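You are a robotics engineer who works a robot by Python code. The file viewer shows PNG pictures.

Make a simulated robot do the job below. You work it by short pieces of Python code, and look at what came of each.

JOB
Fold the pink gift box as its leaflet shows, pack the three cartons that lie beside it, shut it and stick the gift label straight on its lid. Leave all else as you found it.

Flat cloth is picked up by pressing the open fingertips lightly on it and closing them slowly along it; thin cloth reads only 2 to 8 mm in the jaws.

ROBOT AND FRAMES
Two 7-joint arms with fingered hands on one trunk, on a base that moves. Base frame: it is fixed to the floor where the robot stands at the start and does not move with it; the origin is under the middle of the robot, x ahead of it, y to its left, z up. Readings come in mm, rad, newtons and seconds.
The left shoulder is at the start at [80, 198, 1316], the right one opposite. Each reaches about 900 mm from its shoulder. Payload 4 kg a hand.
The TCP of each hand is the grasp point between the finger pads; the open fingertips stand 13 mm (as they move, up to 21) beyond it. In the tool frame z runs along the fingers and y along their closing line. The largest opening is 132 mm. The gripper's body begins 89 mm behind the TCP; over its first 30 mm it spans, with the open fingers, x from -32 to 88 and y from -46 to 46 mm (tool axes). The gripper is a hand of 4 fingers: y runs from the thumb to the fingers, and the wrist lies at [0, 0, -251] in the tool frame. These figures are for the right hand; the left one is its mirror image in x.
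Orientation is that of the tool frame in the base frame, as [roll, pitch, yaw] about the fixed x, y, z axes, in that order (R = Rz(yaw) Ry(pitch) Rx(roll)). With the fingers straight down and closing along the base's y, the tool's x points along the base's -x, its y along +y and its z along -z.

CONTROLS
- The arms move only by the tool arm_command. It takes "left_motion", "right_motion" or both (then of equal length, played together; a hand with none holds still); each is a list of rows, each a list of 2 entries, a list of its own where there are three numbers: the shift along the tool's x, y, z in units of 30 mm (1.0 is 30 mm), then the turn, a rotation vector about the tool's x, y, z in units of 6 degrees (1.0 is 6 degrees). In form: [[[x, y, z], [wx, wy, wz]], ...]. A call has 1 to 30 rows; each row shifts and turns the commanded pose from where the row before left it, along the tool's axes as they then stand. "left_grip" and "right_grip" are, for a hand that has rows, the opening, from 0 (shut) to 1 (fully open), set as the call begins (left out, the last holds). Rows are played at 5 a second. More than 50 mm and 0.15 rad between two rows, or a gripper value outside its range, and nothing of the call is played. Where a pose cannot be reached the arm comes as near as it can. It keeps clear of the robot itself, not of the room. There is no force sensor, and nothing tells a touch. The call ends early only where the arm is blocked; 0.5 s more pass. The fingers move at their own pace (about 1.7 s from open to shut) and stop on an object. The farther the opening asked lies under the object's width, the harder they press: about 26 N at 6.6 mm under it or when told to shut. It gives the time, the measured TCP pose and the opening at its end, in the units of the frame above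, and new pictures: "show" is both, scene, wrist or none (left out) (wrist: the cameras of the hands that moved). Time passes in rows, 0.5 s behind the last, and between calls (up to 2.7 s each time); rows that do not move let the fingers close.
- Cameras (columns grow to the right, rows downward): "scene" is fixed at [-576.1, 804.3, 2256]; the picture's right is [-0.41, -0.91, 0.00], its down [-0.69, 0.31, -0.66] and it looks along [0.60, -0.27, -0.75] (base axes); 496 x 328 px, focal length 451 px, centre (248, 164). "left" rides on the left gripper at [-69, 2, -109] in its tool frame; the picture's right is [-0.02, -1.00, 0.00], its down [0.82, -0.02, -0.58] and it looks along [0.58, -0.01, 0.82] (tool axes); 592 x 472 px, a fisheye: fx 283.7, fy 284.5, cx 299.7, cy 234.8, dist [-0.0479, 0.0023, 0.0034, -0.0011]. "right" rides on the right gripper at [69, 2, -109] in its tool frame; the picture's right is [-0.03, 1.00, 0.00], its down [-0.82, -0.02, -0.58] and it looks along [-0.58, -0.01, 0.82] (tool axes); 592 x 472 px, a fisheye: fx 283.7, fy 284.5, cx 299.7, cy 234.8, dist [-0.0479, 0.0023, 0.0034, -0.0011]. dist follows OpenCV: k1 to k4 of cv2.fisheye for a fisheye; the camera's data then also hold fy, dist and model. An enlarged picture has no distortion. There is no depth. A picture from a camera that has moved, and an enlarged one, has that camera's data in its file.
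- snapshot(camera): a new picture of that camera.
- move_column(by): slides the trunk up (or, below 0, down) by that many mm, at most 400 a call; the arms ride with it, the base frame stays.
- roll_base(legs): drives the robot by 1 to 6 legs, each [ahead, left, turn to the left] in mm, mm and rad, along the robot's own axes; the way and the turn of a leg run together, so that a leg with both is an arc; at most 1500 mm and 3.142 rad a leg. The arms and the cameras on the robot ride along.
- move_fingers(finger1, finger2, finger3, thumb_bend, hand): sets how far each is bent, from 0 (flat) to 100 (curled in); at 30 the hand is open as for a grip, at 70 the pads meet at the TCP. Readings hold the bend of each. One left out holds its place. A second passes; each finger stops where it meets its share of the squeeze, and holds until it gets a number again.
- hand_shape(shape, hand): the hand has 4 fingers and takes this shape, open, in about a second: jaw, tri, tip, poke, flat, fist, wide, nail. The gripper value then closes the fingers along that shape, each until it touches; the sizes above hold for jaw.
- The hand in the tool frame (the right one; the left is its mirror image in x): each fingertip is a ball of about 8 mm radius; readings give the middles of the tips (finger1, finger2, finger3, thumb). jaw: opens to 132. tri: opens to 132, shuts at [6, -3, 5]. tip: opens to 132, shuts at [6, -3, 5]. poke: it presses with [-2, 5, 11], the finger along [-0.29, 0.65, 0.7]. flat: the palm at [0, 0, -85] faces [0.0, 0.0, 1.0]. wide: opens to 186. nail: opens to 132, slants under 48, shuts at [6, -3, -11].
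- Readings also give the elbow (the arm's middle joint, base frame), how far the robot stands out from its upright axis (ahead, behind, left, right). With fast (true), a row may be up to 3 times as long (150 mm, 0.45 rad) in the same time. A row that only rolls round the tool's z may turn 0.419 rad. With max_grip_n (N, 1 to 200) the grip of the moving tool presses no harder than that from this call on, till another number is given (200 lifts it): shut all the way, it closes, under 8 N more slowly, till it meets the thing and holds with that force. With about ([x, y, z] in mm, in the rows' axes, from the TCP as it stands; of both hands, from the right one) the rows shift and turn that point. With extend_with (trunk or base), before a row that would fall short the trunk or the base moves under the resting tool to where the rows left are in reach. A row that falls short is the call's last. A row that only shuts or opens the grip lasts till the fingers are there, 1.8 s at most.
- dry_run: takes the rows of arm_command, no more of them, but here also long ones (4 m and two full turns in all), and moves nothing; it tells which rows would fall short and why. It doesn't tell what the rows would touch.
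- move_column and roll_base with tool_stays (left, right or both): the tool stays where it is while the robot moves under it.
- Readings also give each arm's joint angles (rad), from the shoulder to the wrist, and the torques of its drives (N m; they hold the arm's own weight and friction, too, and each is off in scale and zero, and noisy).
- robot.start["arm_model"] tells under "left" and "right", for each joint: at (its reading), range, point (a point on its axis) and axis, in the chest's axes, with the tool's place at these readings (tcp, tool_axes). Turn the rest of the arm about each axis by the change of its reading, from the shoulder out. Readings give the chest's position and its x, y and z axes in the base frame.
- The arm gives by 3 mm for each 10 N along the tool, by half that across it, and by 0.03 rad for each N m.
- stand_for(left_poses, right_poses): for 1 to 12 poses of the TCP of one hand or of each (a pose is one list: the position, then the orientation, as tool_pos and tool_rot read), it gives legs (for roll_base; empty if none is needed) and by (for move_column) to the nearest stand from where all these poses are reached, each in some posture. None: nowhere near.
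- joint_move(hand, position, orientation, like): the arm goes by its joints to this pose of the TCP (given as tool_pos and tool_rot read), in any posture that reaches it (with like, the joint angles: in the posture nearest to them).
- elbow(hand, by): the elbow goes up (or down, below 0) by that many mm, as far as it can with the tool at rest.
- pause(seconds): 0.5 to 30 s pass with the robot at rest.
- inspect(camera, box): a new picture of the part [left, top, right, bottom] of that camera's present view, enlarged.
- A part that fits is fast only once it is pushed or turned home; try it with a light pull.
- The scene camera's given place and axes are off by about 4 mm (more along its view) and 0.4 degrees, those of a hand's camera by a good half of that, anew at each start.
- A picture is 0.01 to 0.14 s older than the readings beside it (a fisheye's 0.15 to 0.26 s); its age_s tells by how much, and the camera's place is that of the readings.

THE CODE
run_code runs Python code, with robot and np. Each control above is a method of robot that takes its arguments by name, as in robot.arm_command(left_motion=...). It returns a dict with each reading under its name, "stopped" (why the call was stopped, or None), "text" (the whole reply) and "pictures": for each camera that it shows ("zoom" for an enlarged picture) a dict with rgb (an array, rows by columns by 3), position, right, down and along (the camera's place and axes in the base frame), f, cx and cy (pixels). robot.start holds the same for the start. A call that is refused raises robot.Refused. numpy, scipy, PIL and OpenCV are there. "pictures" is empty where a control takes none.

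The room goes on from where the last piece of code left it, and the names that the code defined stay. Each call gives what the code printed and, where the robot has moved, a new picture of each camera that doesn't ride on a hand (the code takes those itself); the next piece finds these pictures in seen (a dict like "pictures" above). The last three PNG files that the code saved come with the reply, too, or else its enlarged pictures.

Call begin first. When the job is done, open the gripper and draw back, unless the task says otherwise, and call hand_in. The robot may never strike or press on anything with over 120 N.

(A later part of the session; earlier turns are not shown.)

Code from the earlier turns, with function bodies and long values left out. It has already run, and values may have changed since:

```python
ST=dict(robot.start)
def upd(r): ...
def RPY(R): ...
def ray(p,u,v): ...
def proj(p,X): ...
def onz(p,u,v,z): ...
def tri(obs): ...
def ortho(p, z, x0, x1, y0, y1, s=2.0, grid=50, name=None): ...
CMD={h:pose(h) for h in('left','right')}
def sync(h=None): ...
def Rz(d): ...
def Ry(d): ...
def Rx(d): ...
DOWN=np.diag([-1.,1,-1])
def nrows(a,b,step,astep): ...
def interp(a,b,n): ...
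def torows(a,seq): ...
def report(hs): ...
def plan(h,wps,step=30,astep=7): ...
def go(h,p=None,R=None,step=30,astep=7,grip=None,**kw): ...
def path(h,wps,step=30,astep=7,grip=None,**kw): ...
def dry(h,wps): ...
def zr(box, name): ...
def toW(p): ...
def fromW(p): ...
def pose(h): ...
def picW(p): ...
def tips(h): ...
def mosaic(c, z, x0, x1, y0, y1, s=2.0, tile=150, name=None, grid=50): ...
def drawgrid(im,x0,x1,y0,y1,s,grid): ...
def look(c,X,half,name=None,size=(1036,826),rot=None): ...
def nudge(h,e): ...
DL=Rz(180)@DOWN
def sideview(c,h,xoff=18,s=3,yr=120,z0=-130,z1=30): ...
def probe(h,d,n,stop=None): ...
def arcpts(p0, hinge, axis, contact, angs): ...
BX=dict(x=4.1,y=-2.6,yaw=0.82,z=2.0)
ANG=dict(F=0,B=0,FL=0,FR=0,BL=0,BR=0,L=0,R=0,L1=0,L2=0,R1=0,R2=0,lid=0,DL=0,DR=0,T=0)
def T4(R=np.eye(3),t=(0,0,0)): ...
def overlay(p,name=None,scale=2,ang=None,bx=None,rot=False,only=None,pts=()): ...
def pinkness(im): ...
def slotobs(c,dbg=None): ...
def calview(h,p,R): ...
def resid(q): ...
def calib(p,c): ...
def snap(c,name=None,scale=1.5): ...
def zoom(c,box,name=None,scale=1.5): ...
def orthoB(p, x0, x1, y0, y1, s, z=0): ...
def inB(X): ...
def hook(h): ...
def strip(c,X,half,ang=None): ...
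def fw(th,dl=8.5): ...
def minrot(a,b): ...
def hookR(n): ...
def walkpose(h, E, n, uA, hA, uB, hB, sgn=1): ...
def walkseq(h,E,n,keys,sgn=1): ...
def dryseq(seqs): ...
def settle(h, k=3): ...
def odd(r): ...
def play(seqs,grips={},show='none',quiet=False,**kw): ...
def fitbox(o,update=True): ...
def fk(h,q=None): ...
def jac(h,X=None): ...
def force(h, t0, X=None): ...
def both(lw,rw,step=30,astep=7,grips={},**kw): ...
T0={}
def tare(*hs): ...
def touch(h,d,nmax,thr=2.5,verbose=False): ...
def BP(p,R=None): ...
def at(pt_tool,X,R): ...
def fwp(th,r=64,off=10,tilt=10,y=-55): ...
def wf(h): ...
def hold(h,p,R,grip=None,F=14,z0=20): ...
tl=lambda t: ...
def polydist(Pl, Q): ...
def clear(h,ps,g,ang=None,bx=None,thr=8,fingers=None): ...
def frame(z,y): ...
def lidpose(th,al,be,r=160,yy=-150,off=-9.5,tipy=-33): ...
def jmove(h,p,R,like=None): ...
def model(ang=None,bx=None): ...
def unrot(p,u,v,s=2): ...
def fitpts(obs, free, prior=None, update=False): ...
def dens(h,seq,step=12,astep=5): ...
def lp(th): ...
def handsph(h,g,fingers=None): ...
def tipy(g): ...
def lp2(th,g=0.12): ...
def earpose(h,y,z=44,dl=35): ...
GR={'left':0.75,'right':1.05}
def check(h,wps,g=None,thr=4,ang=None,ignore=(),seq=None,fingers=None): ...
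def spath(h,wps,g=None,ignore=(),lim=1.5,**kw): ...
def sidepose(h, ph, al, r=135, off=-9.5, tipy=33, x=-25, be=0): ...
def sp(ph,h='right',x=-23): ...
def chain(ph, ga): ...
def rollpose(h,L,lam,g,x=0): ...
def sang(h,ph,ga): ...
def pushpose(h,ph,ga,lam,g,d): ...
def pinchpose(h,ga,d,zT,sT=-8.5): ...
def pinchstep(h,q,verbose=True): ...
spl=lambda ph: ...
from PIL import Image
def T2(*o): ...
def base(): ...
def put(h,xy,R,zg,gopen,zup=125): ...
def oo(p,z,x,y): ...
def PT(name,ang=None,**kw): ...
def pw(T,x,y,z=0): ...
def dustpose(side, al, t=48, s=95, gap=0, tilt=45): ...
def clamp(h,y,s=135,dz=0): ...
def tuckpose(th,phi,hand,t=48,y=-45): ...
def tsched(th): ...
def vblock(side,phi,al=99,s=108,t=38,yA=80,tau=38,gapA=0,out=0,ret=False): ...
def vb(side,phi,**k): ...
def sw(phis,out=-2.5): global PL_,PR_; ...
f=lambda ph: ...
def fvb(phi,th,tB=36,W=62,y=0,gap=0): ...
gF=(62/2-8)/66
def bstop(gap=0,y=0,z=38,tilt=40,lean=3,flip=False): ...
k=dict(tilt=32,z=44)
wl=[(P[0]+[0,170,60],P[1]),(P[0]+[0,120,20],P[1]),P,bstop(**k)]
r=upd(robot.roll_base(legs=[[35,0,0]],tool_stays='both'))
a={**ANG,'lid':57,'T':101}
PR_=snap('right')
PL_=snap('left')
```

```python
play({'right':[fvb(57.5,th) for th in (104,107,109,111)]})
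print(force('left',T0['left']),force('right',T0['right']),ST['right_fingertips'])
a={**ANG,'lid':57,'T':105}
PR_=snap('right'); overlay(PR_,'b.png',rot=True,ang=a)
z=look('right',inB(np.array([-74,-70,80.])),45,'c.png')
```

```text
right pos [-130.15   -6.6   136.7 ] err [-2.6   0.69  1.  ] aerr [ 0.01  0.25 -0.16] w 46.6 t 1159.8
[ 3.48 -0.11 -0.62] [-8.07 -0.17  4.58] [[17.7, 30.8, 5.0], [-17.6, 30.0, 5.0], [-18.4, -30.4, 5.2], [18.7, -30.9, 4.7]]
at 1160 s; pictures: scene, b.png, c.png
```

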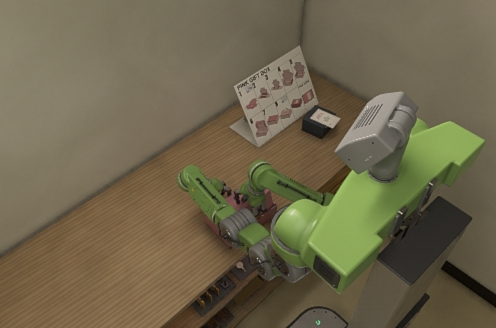

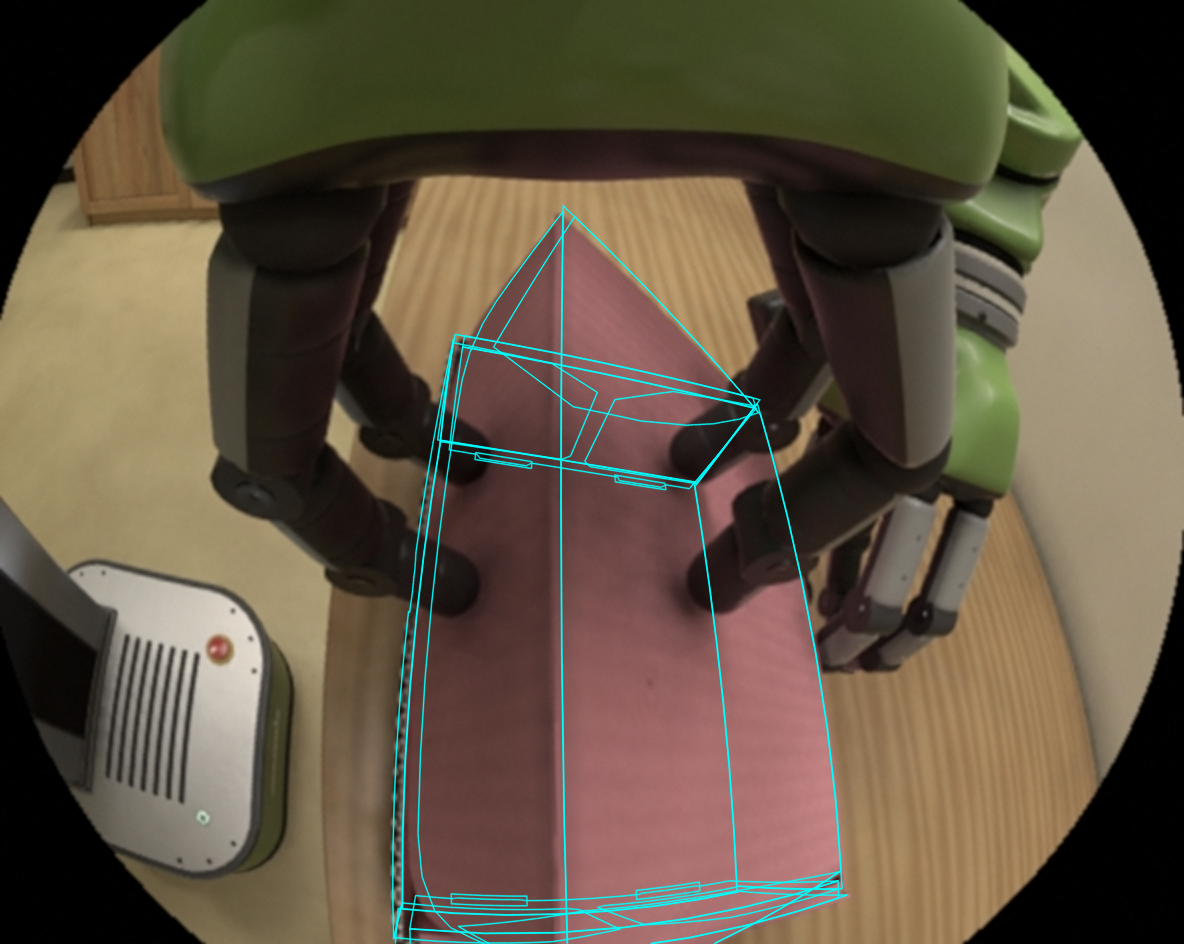

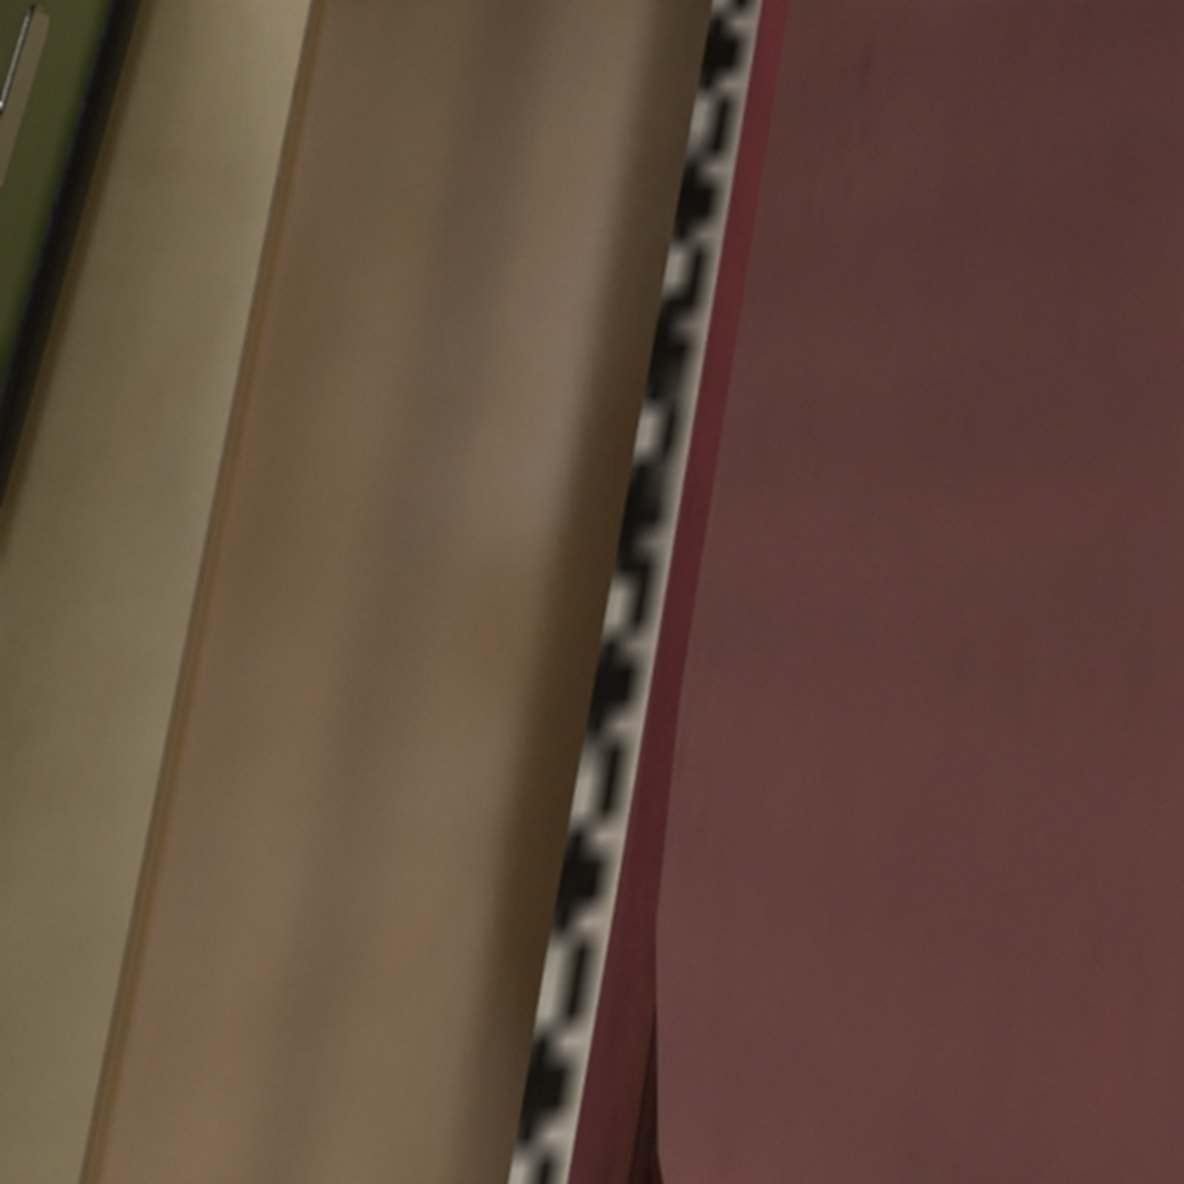

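```python
play({'right':[fvb(57.5,112.5)]+[fvb(ph,112.5) for ph in (59,60.5,62,63.5,65)]})
print(force('left',T0['left']),force('right',T0['right']))
a={**ANG,'lid':65,'T':104}
PR_=snap('right'); overlay(PR_,'b.png',rot=True,ang=a)
z=look('right',inB(np.array([-74,-70,80.])),45,'c.png')
```

```text
right pos [-134.56   -7.32  122.  ] err [-1.3  -0.17  1.69] aerr [0.18 0.49 0.25] w 45.6 t 1161.5
[ 3.34 -0.27 -0.51] [-6.35  0.81  3.03]
at 1161 s; pictures: scene, b.png, c.png
```

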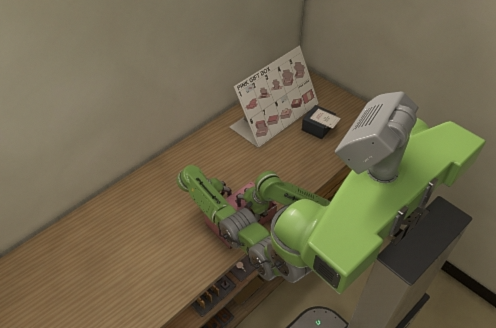

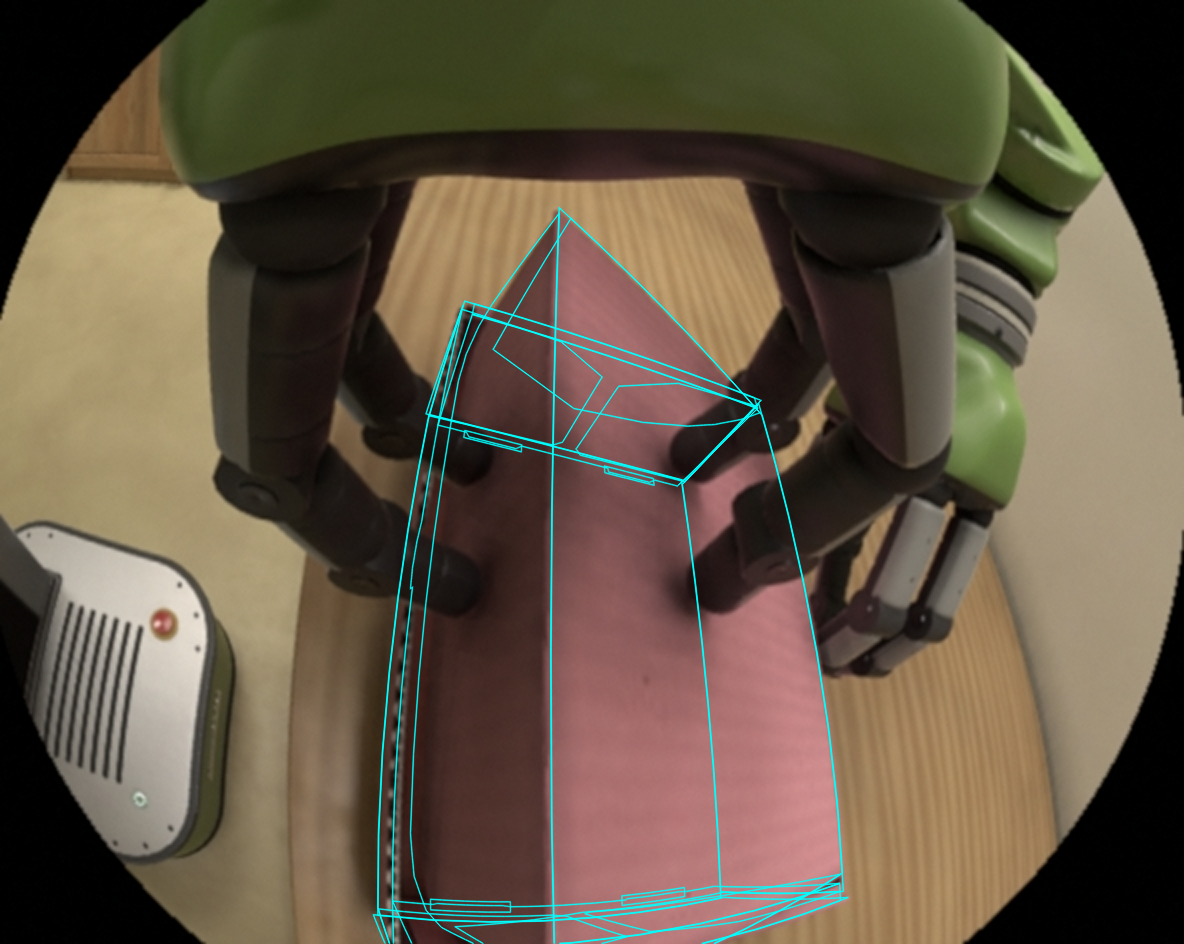

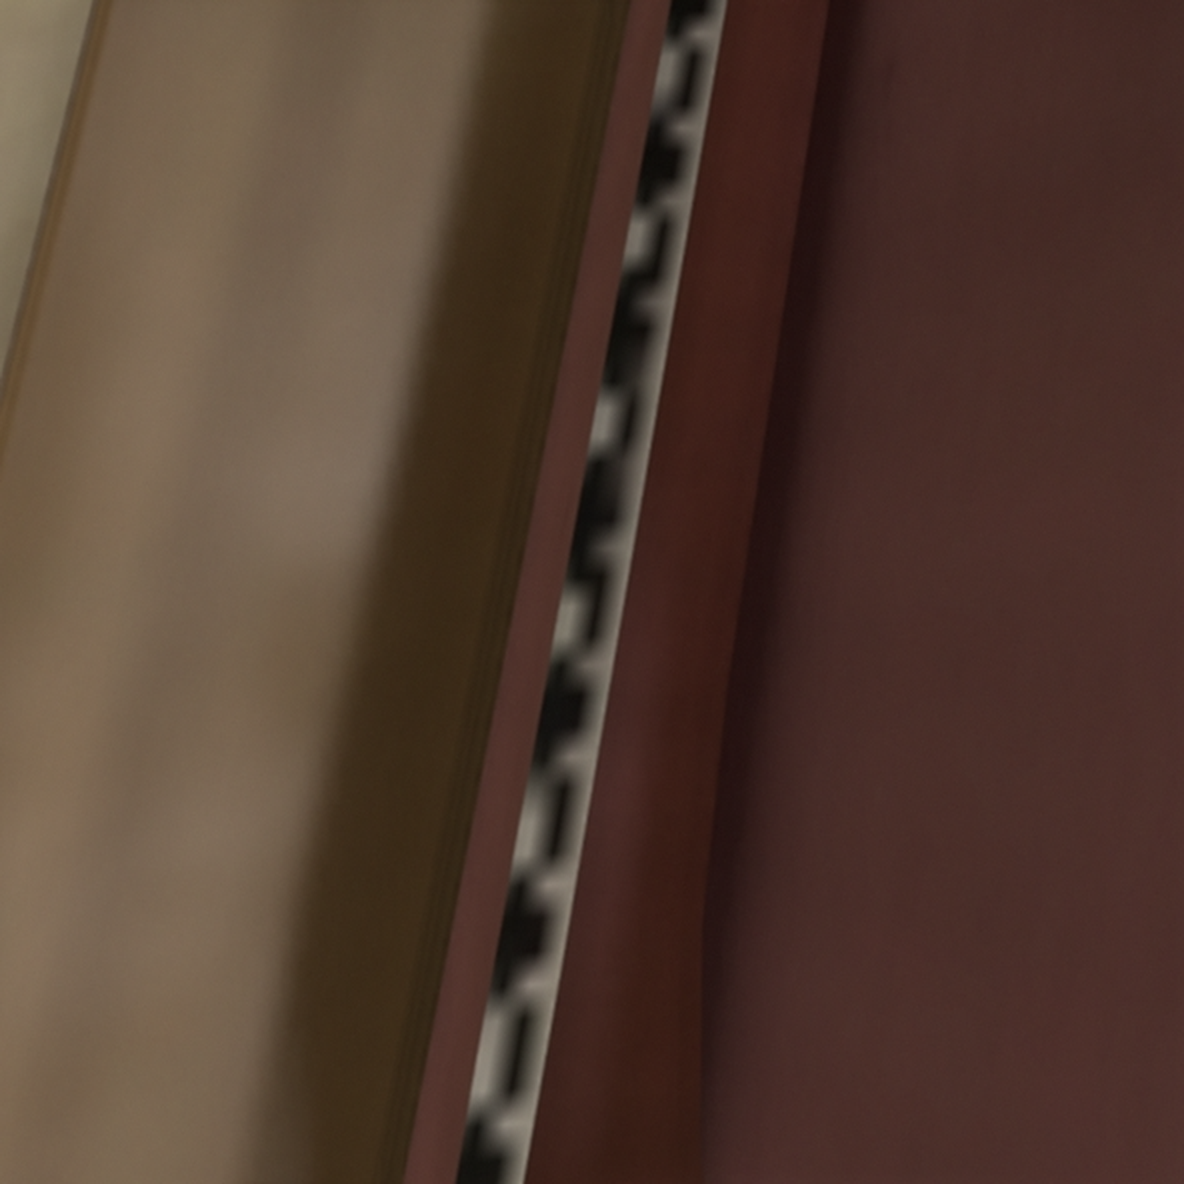

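```python
def lidpress(phi,lean,s=104,y=0,dn=0,W=62):
    T=PT('lid',lid=phi+(90-ANG['B'])); A=pw(T,s,y,-10+dn)
    R=Rz(BX['yaw'])@Ry(-lean)@Rz(90)@DOWN
    return (A-R@np.array([0,-W/2,5.]),R)
P=fvb(69,108); print(np.round(P[0],1),np.degrees(np.arcsin(P[1][0,2])),np.round(lidpress(69,29)[0],1))
play({'right':[fvb(66.5,111),fvb(68,109.5),fvb(69,108)]})
seq=[lidpress(69+0.6*i,29-3*i) for i in range(0,11)]
play({'right':seq})
print(force('left',T0['left']),force('right',T0['right']))
a={**ANG,'lid':74,'T':99}
PR_=snap('right'); overlay(PR_,'b.png',rot=True,ang=a)
z=look('right',inB(np.array([-74,-70,80.])),45,'c.png')
```

```text
[-138.9   -7.   113. ] 28.751757876203936 [-139.5   -7.   113.1]
right pos [-138.65   -6.99  115.2 ] err [0.26 0.02 2.17] aerr [-0.05  0.14  0.3 ] w 45.7 t 1162.5
right pos [-143.37   -6.35  119.1 ] err [ 1.84  0.5  -0.21] aerr [-0.06 -0.05  0.02] w 45.3 t 1165.1
[ 0.35 -0.29 -0.62] [2.52 0.92 0.18]
at 1165 s; pictures: scene, b.png, c.png
```

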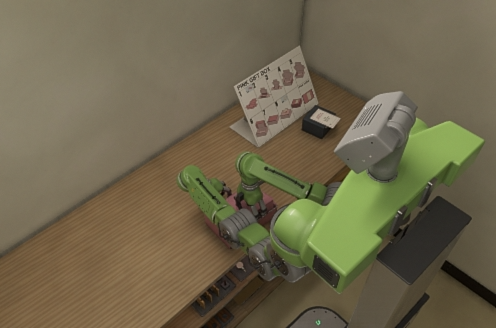

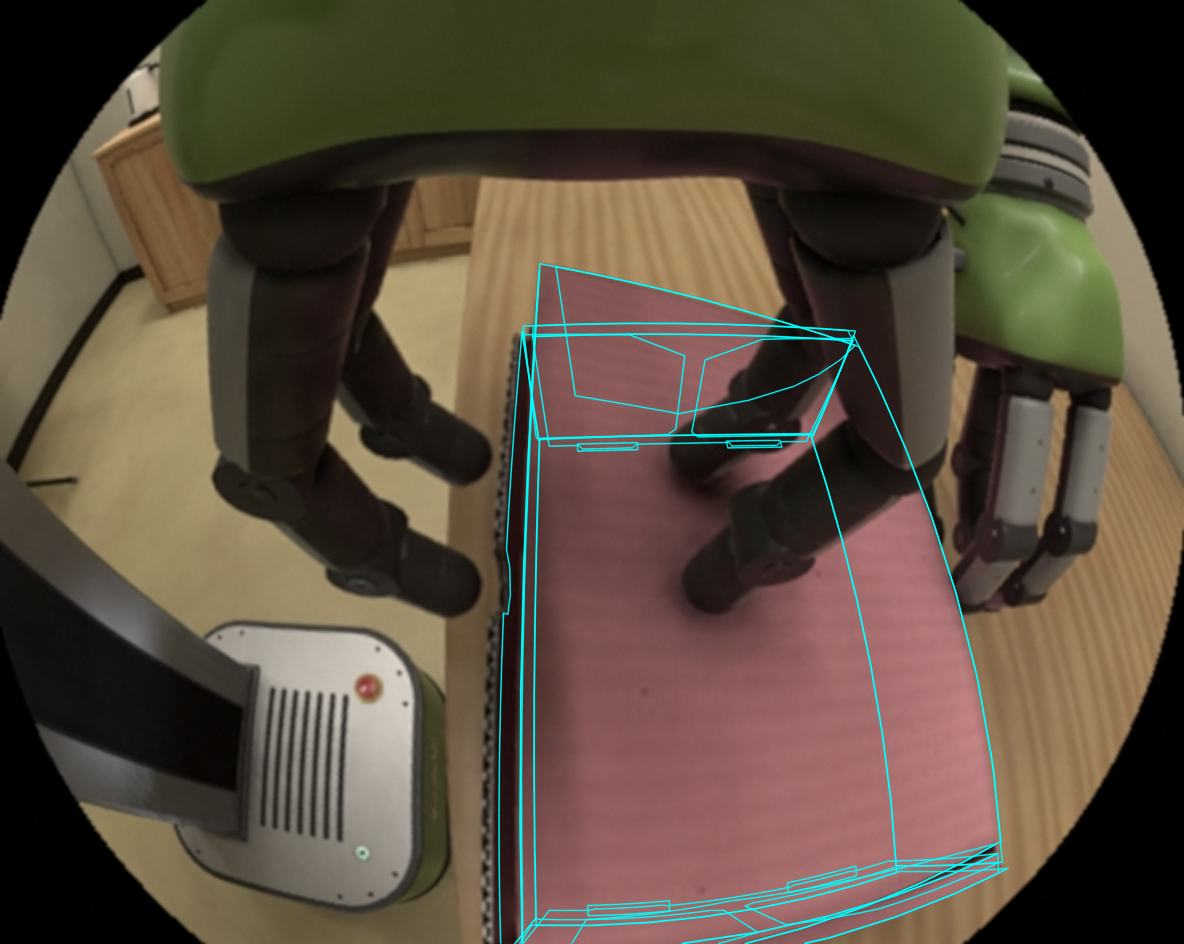

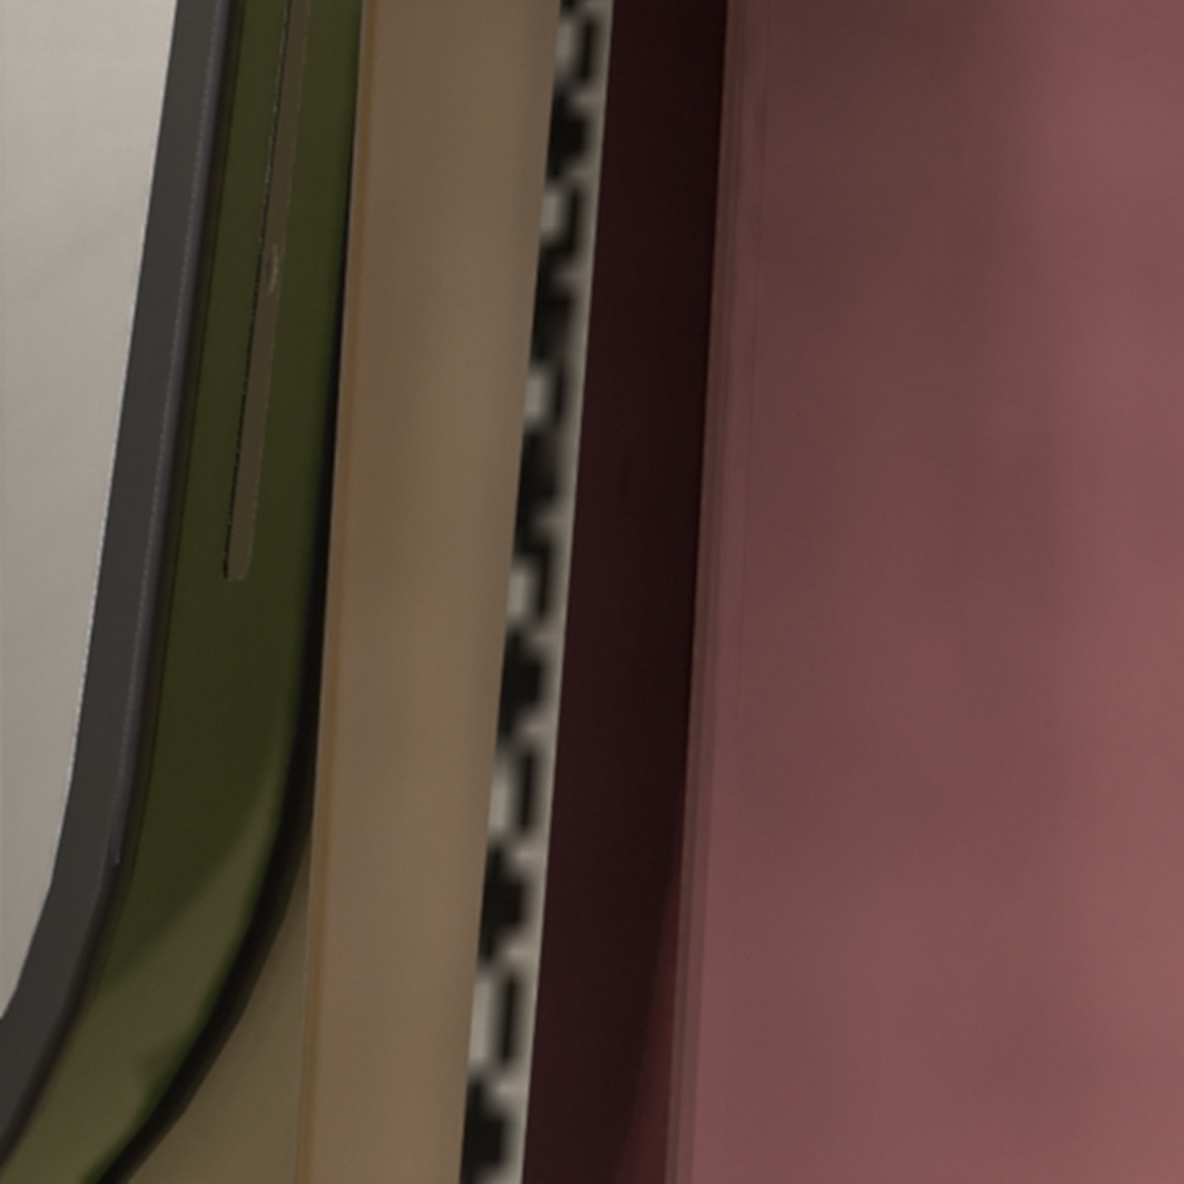

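```python
tare('right')
for ph0 in (76,82):
    play({'right':[lidpress(ph,-1,s=104+(ph-75)*0.7) for ph in np.arange(ph0,ph0+5.1,1)]})
    print(force('left',T0['left']),force('right',T0['right']))
for ph in (88,89,90,91):
    play({'right':[lidpress(ph,-1,s=113)]*2})
    print(ph,force('right',T0['right']),tips('right')[2:,2])
a={**ANG,'lid':89.5,'T':90}
PR_=snap('right'); overlay(PR_,'b.png',rot=True,ang=a)
Image.fromarray(PR_['rgb']).rotate(180).resize((1184,944)).save('a.png')
```

```text
right pos [-152.96   -7.87  109.1 ] err [-0.31 -1.2  -0.44] aerr [-0.12 -0.1  -0.04] w 45.7 t 1166.6
[0.05 0.31 0.28] [-0.1  -1.44  0.26]
right pos [-159.63   -6.42   99.4 ] err [-0.56  0.09  0.79] aerr [-0.12 -0.1  -0.04] w 45.3 t 1168.1
[ 0.05 -0.03  0.19] [-0.47 -1.02 -0.58]
right pos [-160.42   -6.28   97.2 ] err [-0.5   0.22  0.53] aerr [-0.12 -0.1  -0.04] w 46.3 t 1169.0
88 [-0.22 -1.43 -0.36] [92.   92.06]
right pos [-159.62   -7.05   95.7 ] err [ 0.53 -0.56  0.99] aerr [-0.11  0.01 -0.04] w 46.3 t 1170.5
89 [-2.63 -1.02  0.32] [90.01 90.49]
right pos [-160.59   -5.81   93.7 ] err [-0.25  0.68  0.96] aerr [ 0.    0.01 -0.04] w 46.3 t 1171.0
90 [-2.3  -1.55  0.75] [88.05 88.46]
right pos [-161.33   -5.47   91.8 ] err [-0.83  1.01  1.04] aerr [-0.11  0.01 -0.04] w 45.9 t 1171.6
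91 [-1.77 -1.63  0.49] [86.31 86.59]
at 1172 s; pictures: scene, b.png, a.png
```

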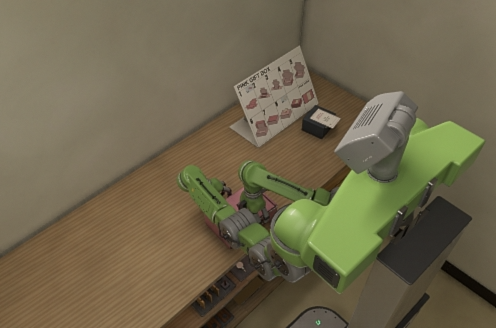

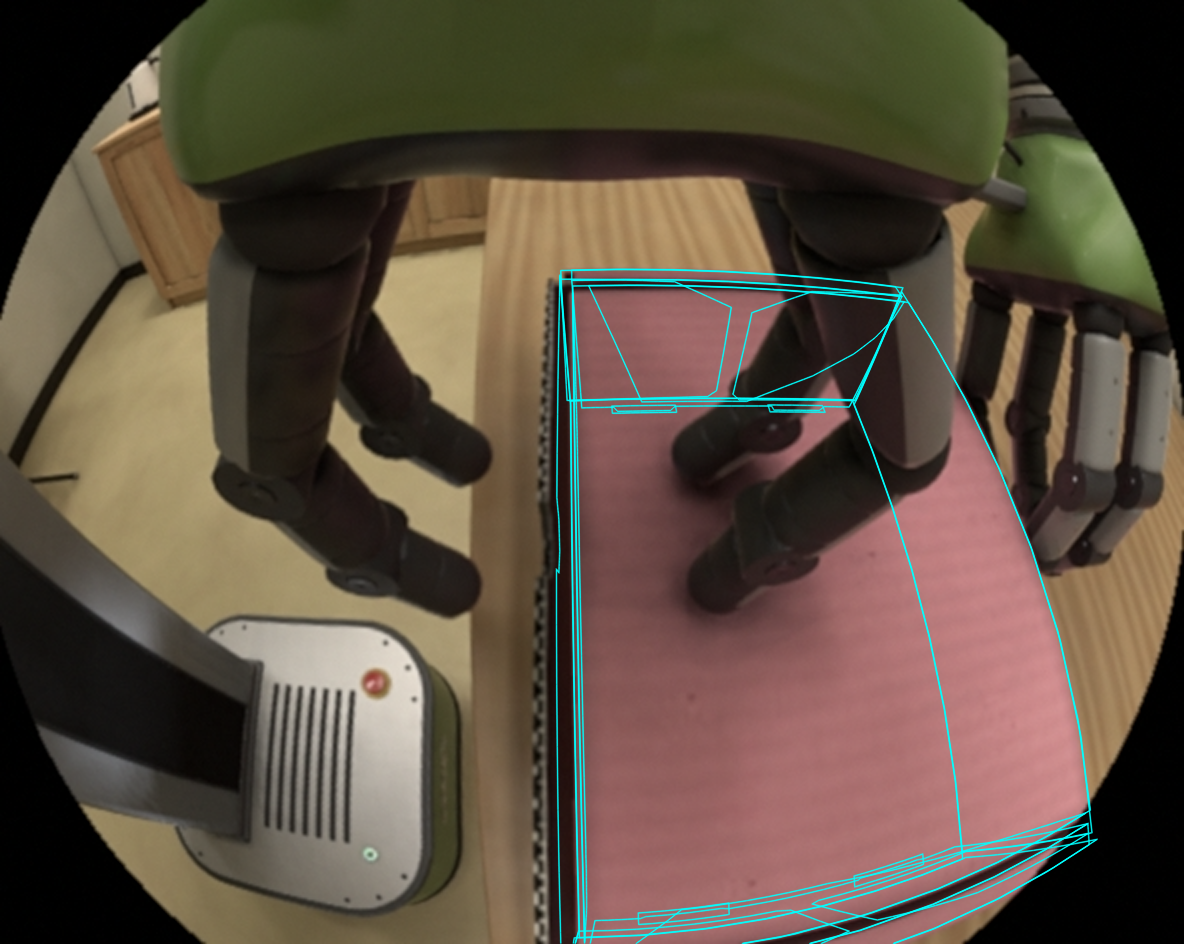

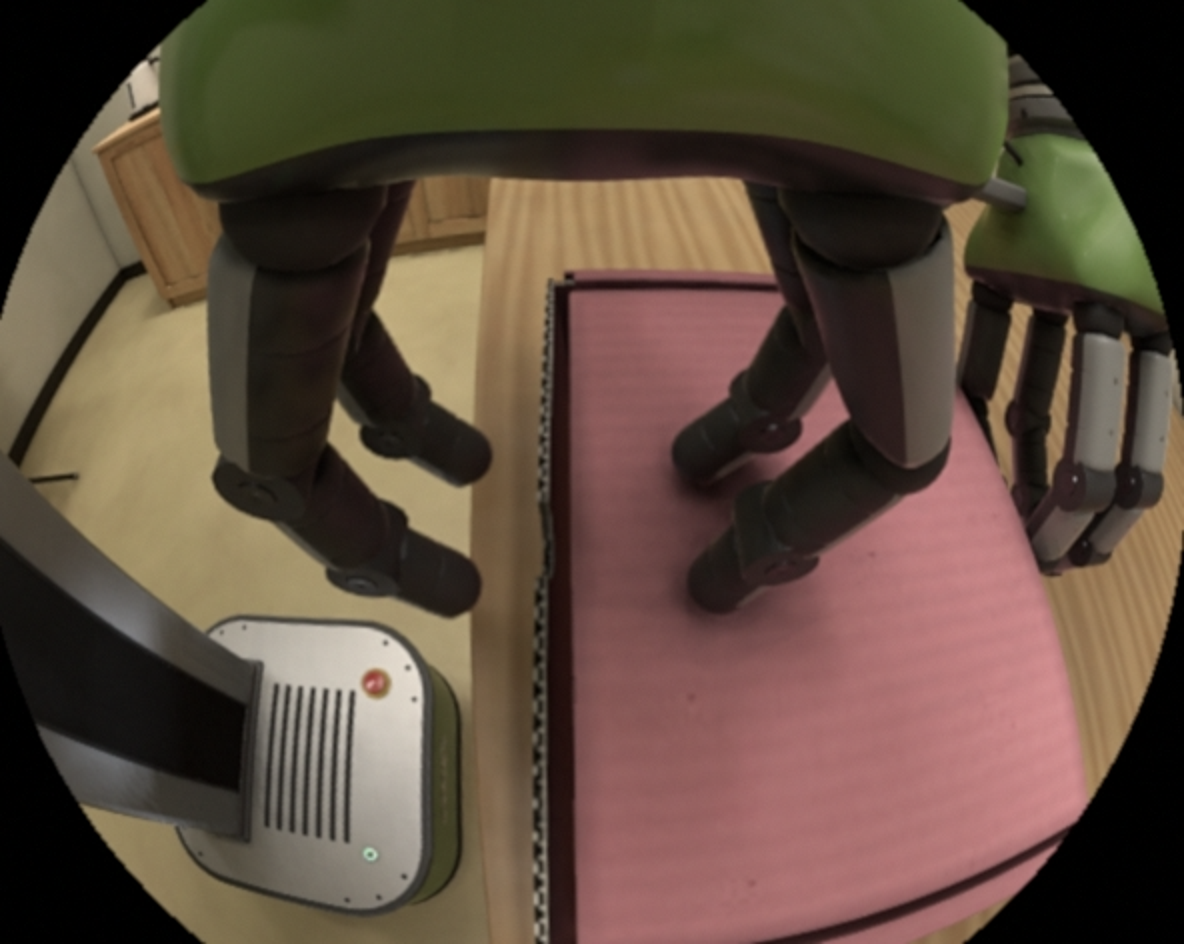

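```python
touch('right',np.array([0,0,-1.]),8,thr=5,verbose=True)
print(tips('right')[2:,2])
p0,R0_=CMD['right']
go('right',p0+[0,0,45],R0_,step=4)
a={**ANG,'lid':89.5,'T':90}
PR_=snap('right'); overlay(PR_,'b.png',rot=True,ang=a)
Image.fromarray(PR_['rgb']).rotate(180).resize((1184,944)).save('a.png')
```

```text
[-160.5    -6.48   89.76] [-0.6   1.04  2.24] [ 0.82  0.12 -0.06]
[-160.5    -6.48   88.76] [ 0.88 -0.26  0.74] [ 0.33 -0.5   0.65]
[-160.5    -6.48   87.76] [ 0.78 -0.23  1.54] [ 0.27 -0.19  1.36]
[-160.5    -6.48   86.76] [ 1.32 -0.5   2.24] [-0.08 -0.02  2.35]
[-160.5    -6.48   85.76] [1.76 1.25 2.84] [-0.23  0.15  5.03]
right touch cmd [-160.5    -6.48   85.76] pos [-158.74   -5.23   88.6 ] f [-0.23  0.15  5.03]
[82.96 82.72]
right pos [-161.42   -5.76  129.1 ] err [-0.91  0.72 -1.66] aerr [-0.11  0.01 -0.1 ] w 45.5 t 1176.9
at 1177 s; pictures: scene, b.png, a.png
```

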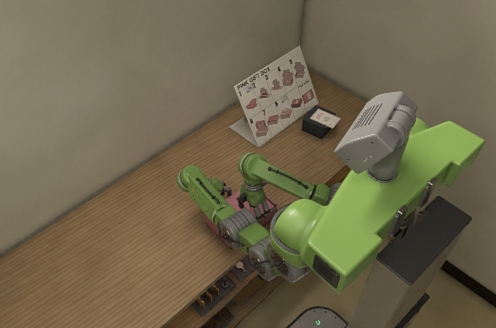

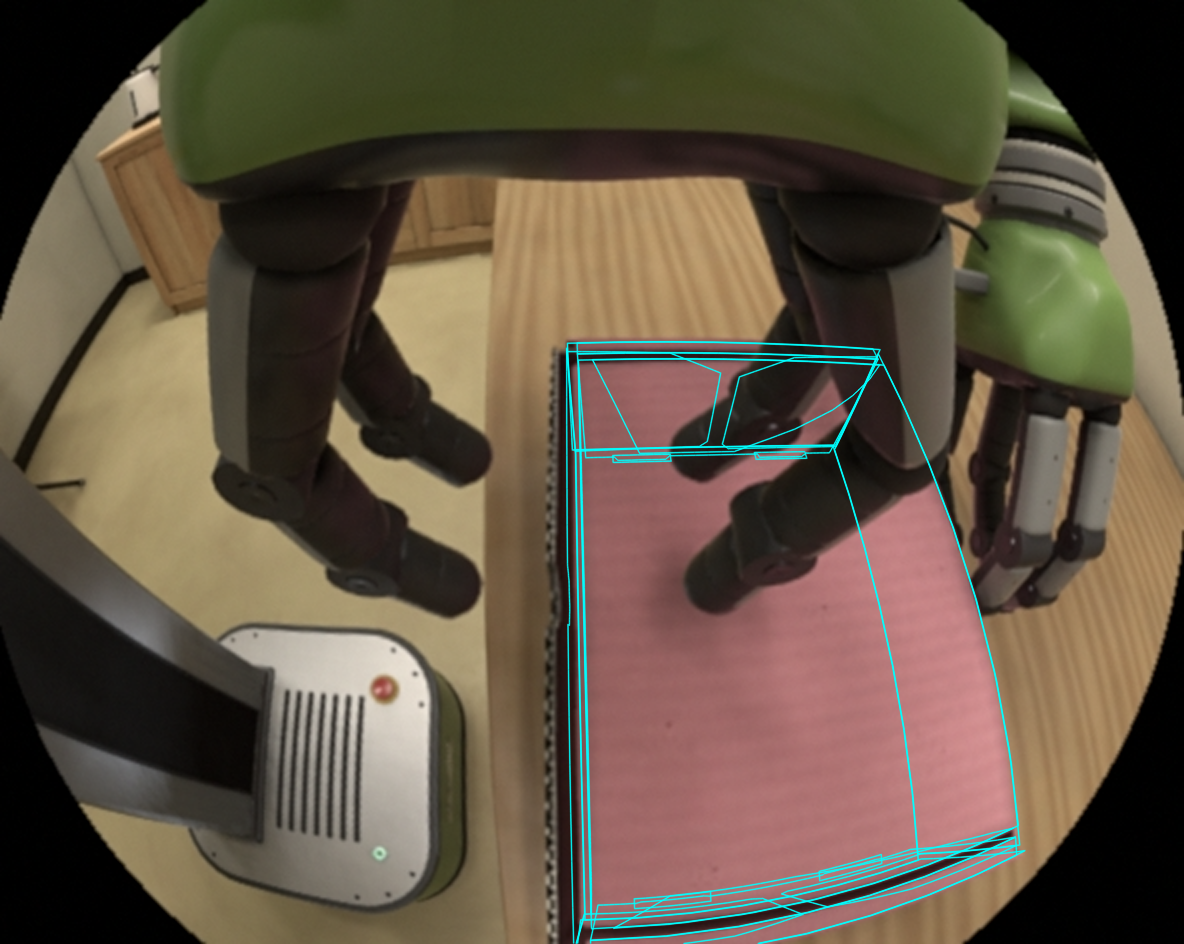

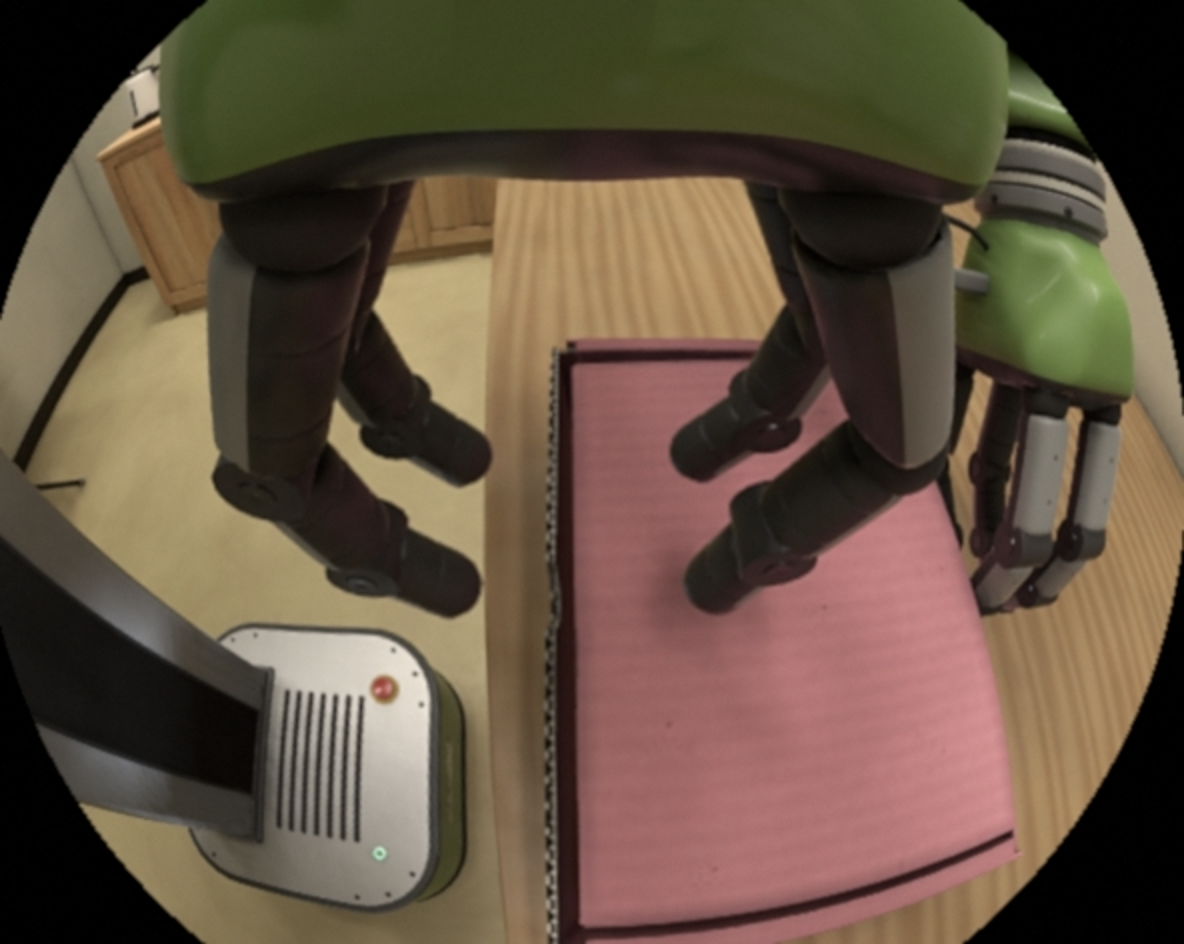

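```python
ANG.update(lid=91.5,T=89,DL=89,DR=89,F=85)
def fpush(x,z=66,lean=38,y=0):
    R=Ry(-lean)@Rz(90)@DOWN
    return BP(np.array([x,y,z-2.])-R@np.array([0,31,5.]),R)
P=fpush(-98); 
wr=[(P[0]+[0,0,35],P[1]),P]
print(check('right',wr,thr=12),dry('right',wr+[fpush(-80)])[:200]); print(clear('right',fpush(-84),gF,thr=15))
path('right',wr,step=10,astep=5); settle('right')
tare('left','right')
d=Rz(BX['yaw'])@np.array([1.5,0,0])
touch('right',d,14,thr=7,verbose=True)
print(force('left',T0['left']))
PR_=snap('right'); Image.fromarray(PR_['rgb']).rotate(180).resize((1184,944)).save('a.png')
```

```text
{'F': (7.6, 'f1.tip', 8)} every row is in reach
right fingertips at the last pose, as now bent (base frame): [[263.0, 377.0, 866.0], [253.0, 412.0, 866.0], [300.0, 425.0, 904.0], [310.0, 390.0, 904.0]]
{'F': (-5.5, 'f1.tip'), 'lid': (4.4, 'f2.tip'), 'T': (3.2, 'f1.tip')}
right pos [-168.12   -5.77   88.6 ] err [-1.39  0.56 -0.43] aerr [ 0.29  0.09 -0.16] w 45.8 t 1179.8
[-165.36   -6.02   87.8 ] [-1.06  0.67 -1.3 ] [ 0.67  0.14 -0.19]
[-163.86   -6.06   87.8 ] [-0.65  0.11 -0.9 ] [ 0.73 -0.01 -0.  ]
[-162.36   -6.09   87.8 ] [-0.03  0.22  2.2 ] [1.   0.12 0.04]
[-160.86   -6.13   87.8 ] [1.04 0.09 1.9 ] [ 0.08 -0.39  0.13]
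[-159.36   -6.17   87.8 ] [-0.05 -0.22  1.4 ] [-0.07 -0.29  0.31]
[-157.86   -6.2    87.8 ] [-0.56 -0.38  1.9 ] [-0.25 -0.14  0.26]
[-156.36   -6.24   87.8 ] [-0.89 -0.29  1.  ] [-2.9  -0.48  1.06]
[-154.86   -6.28   87.8 ] [0.09 0.65 1.6 ] [-1.73  0.36 -0.28]
[-153.37   -6.31   87.8 ] [-2.16 -0.03  1.2 ] [-3.13  0.6  -0.27]
[-151.87   -6.35   87.8 ] [-0.25  0.52  1.9 ] [-3.75  0.16  0.14]
[-150.37   -6.39   87.8 ] [-1.4  -1.02  1.8 ] [-3.97  0.53  0.25]
[-148.87   -6.42   87.8 ] [-1.5  -1.21  1.  ] [-5.85  0.14  0.66]
[-147.37   -6.46   87.8 ] [-2.21  0.05  1.5 ] [-6.29  0.69  0.52]
[-145.87   -6.5    87.8 ] [-2.63 -0.15  1.8 ] [-8.35  0.56  1.98]
right touch cmd [-145.87   -6.5    87.8 ] pos [-148.49   -6.64   89.6 ] f [-8.35  0.56  1.98]
[ 6.79 -1.86 -3.03]
at 1190 s; pictures: scene, a.png
```

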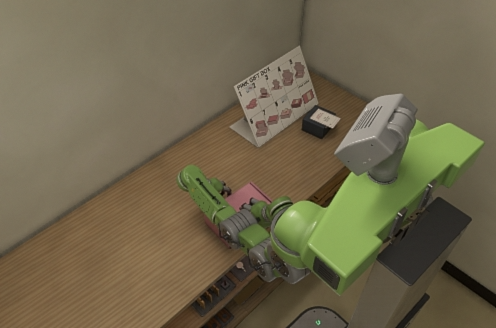

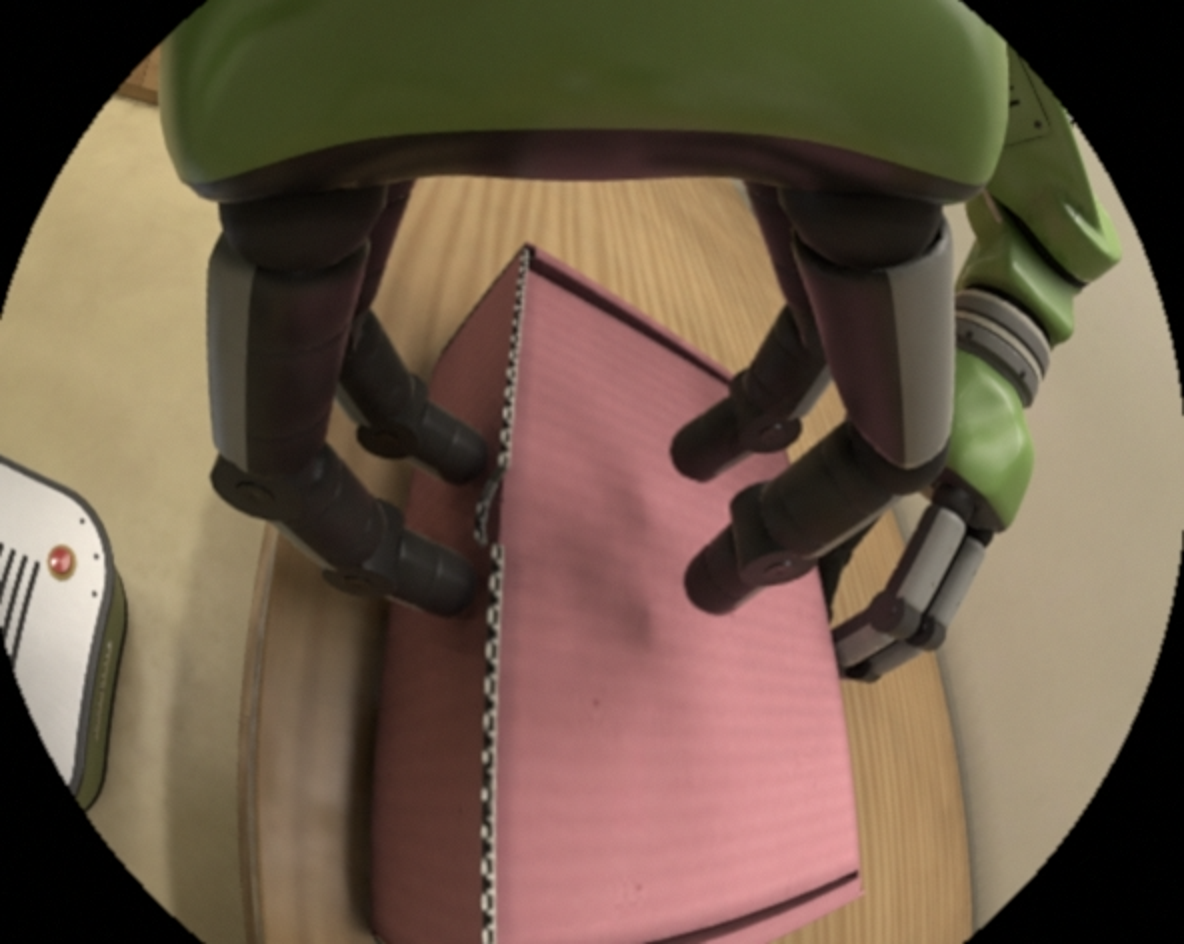

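```python
p0,R0_=CMD['right']
path('right',[(p0+[-18,0,0],R0_),(p0+[-18,0,45],R0_)],step=6)
P=bstop(gap=14,**k)
path('left',[P,(P[0]+[0,60,60],P[1]),(P[0]+[-20,200,110],P[1]),(np.array([-110,290,170.]),DL)],step=20)
wr=[(np.array([-120,-8,170.]),Rz(45)@DOWN),(np.array([-70,-8,170.]),DOWN)]
print(dry('right',wr)[:200])
path('right',wr,grip=1.0); GR['right']=1; settle('right')
PK=snap('right'); Image.fromarray(PK['rgb']).rotate(180).resize((1184,944)).save('a.png')
ortho(PK,78,-190,10,-145,130,s=4.5,grid=20,name='b.png')
```

```text
right pos [-165.91   -5.72  133.  ] err [-2.04  0.77  0.2 ] aerr [ 0.05 -0.17  0.06] w 45.6 t 1192.2
left pos [-108.73  289.84  168.5 ] err [ 1.27 -0.16 -1.5 ] aerr [ 0.03 -0.06  0.  ] w 0.0 t 1197.2
every row is in reach
right fingertips at the last pose, as now bent (base frame): [[328.0, 447.0, 966.0], [362.0, 457.0, 966.0], [380.0, 398.0, 966.0], [345.0, 387.0, 966.0]]
right pos [-70.4   -6.46 172.1 ] err [-0.4   1.54  2.1 ] aerr [-0.21  0.06  0.15] w 131.5 t 1201.0
at 1203 s; pictures: scene, a.png, b.png
```

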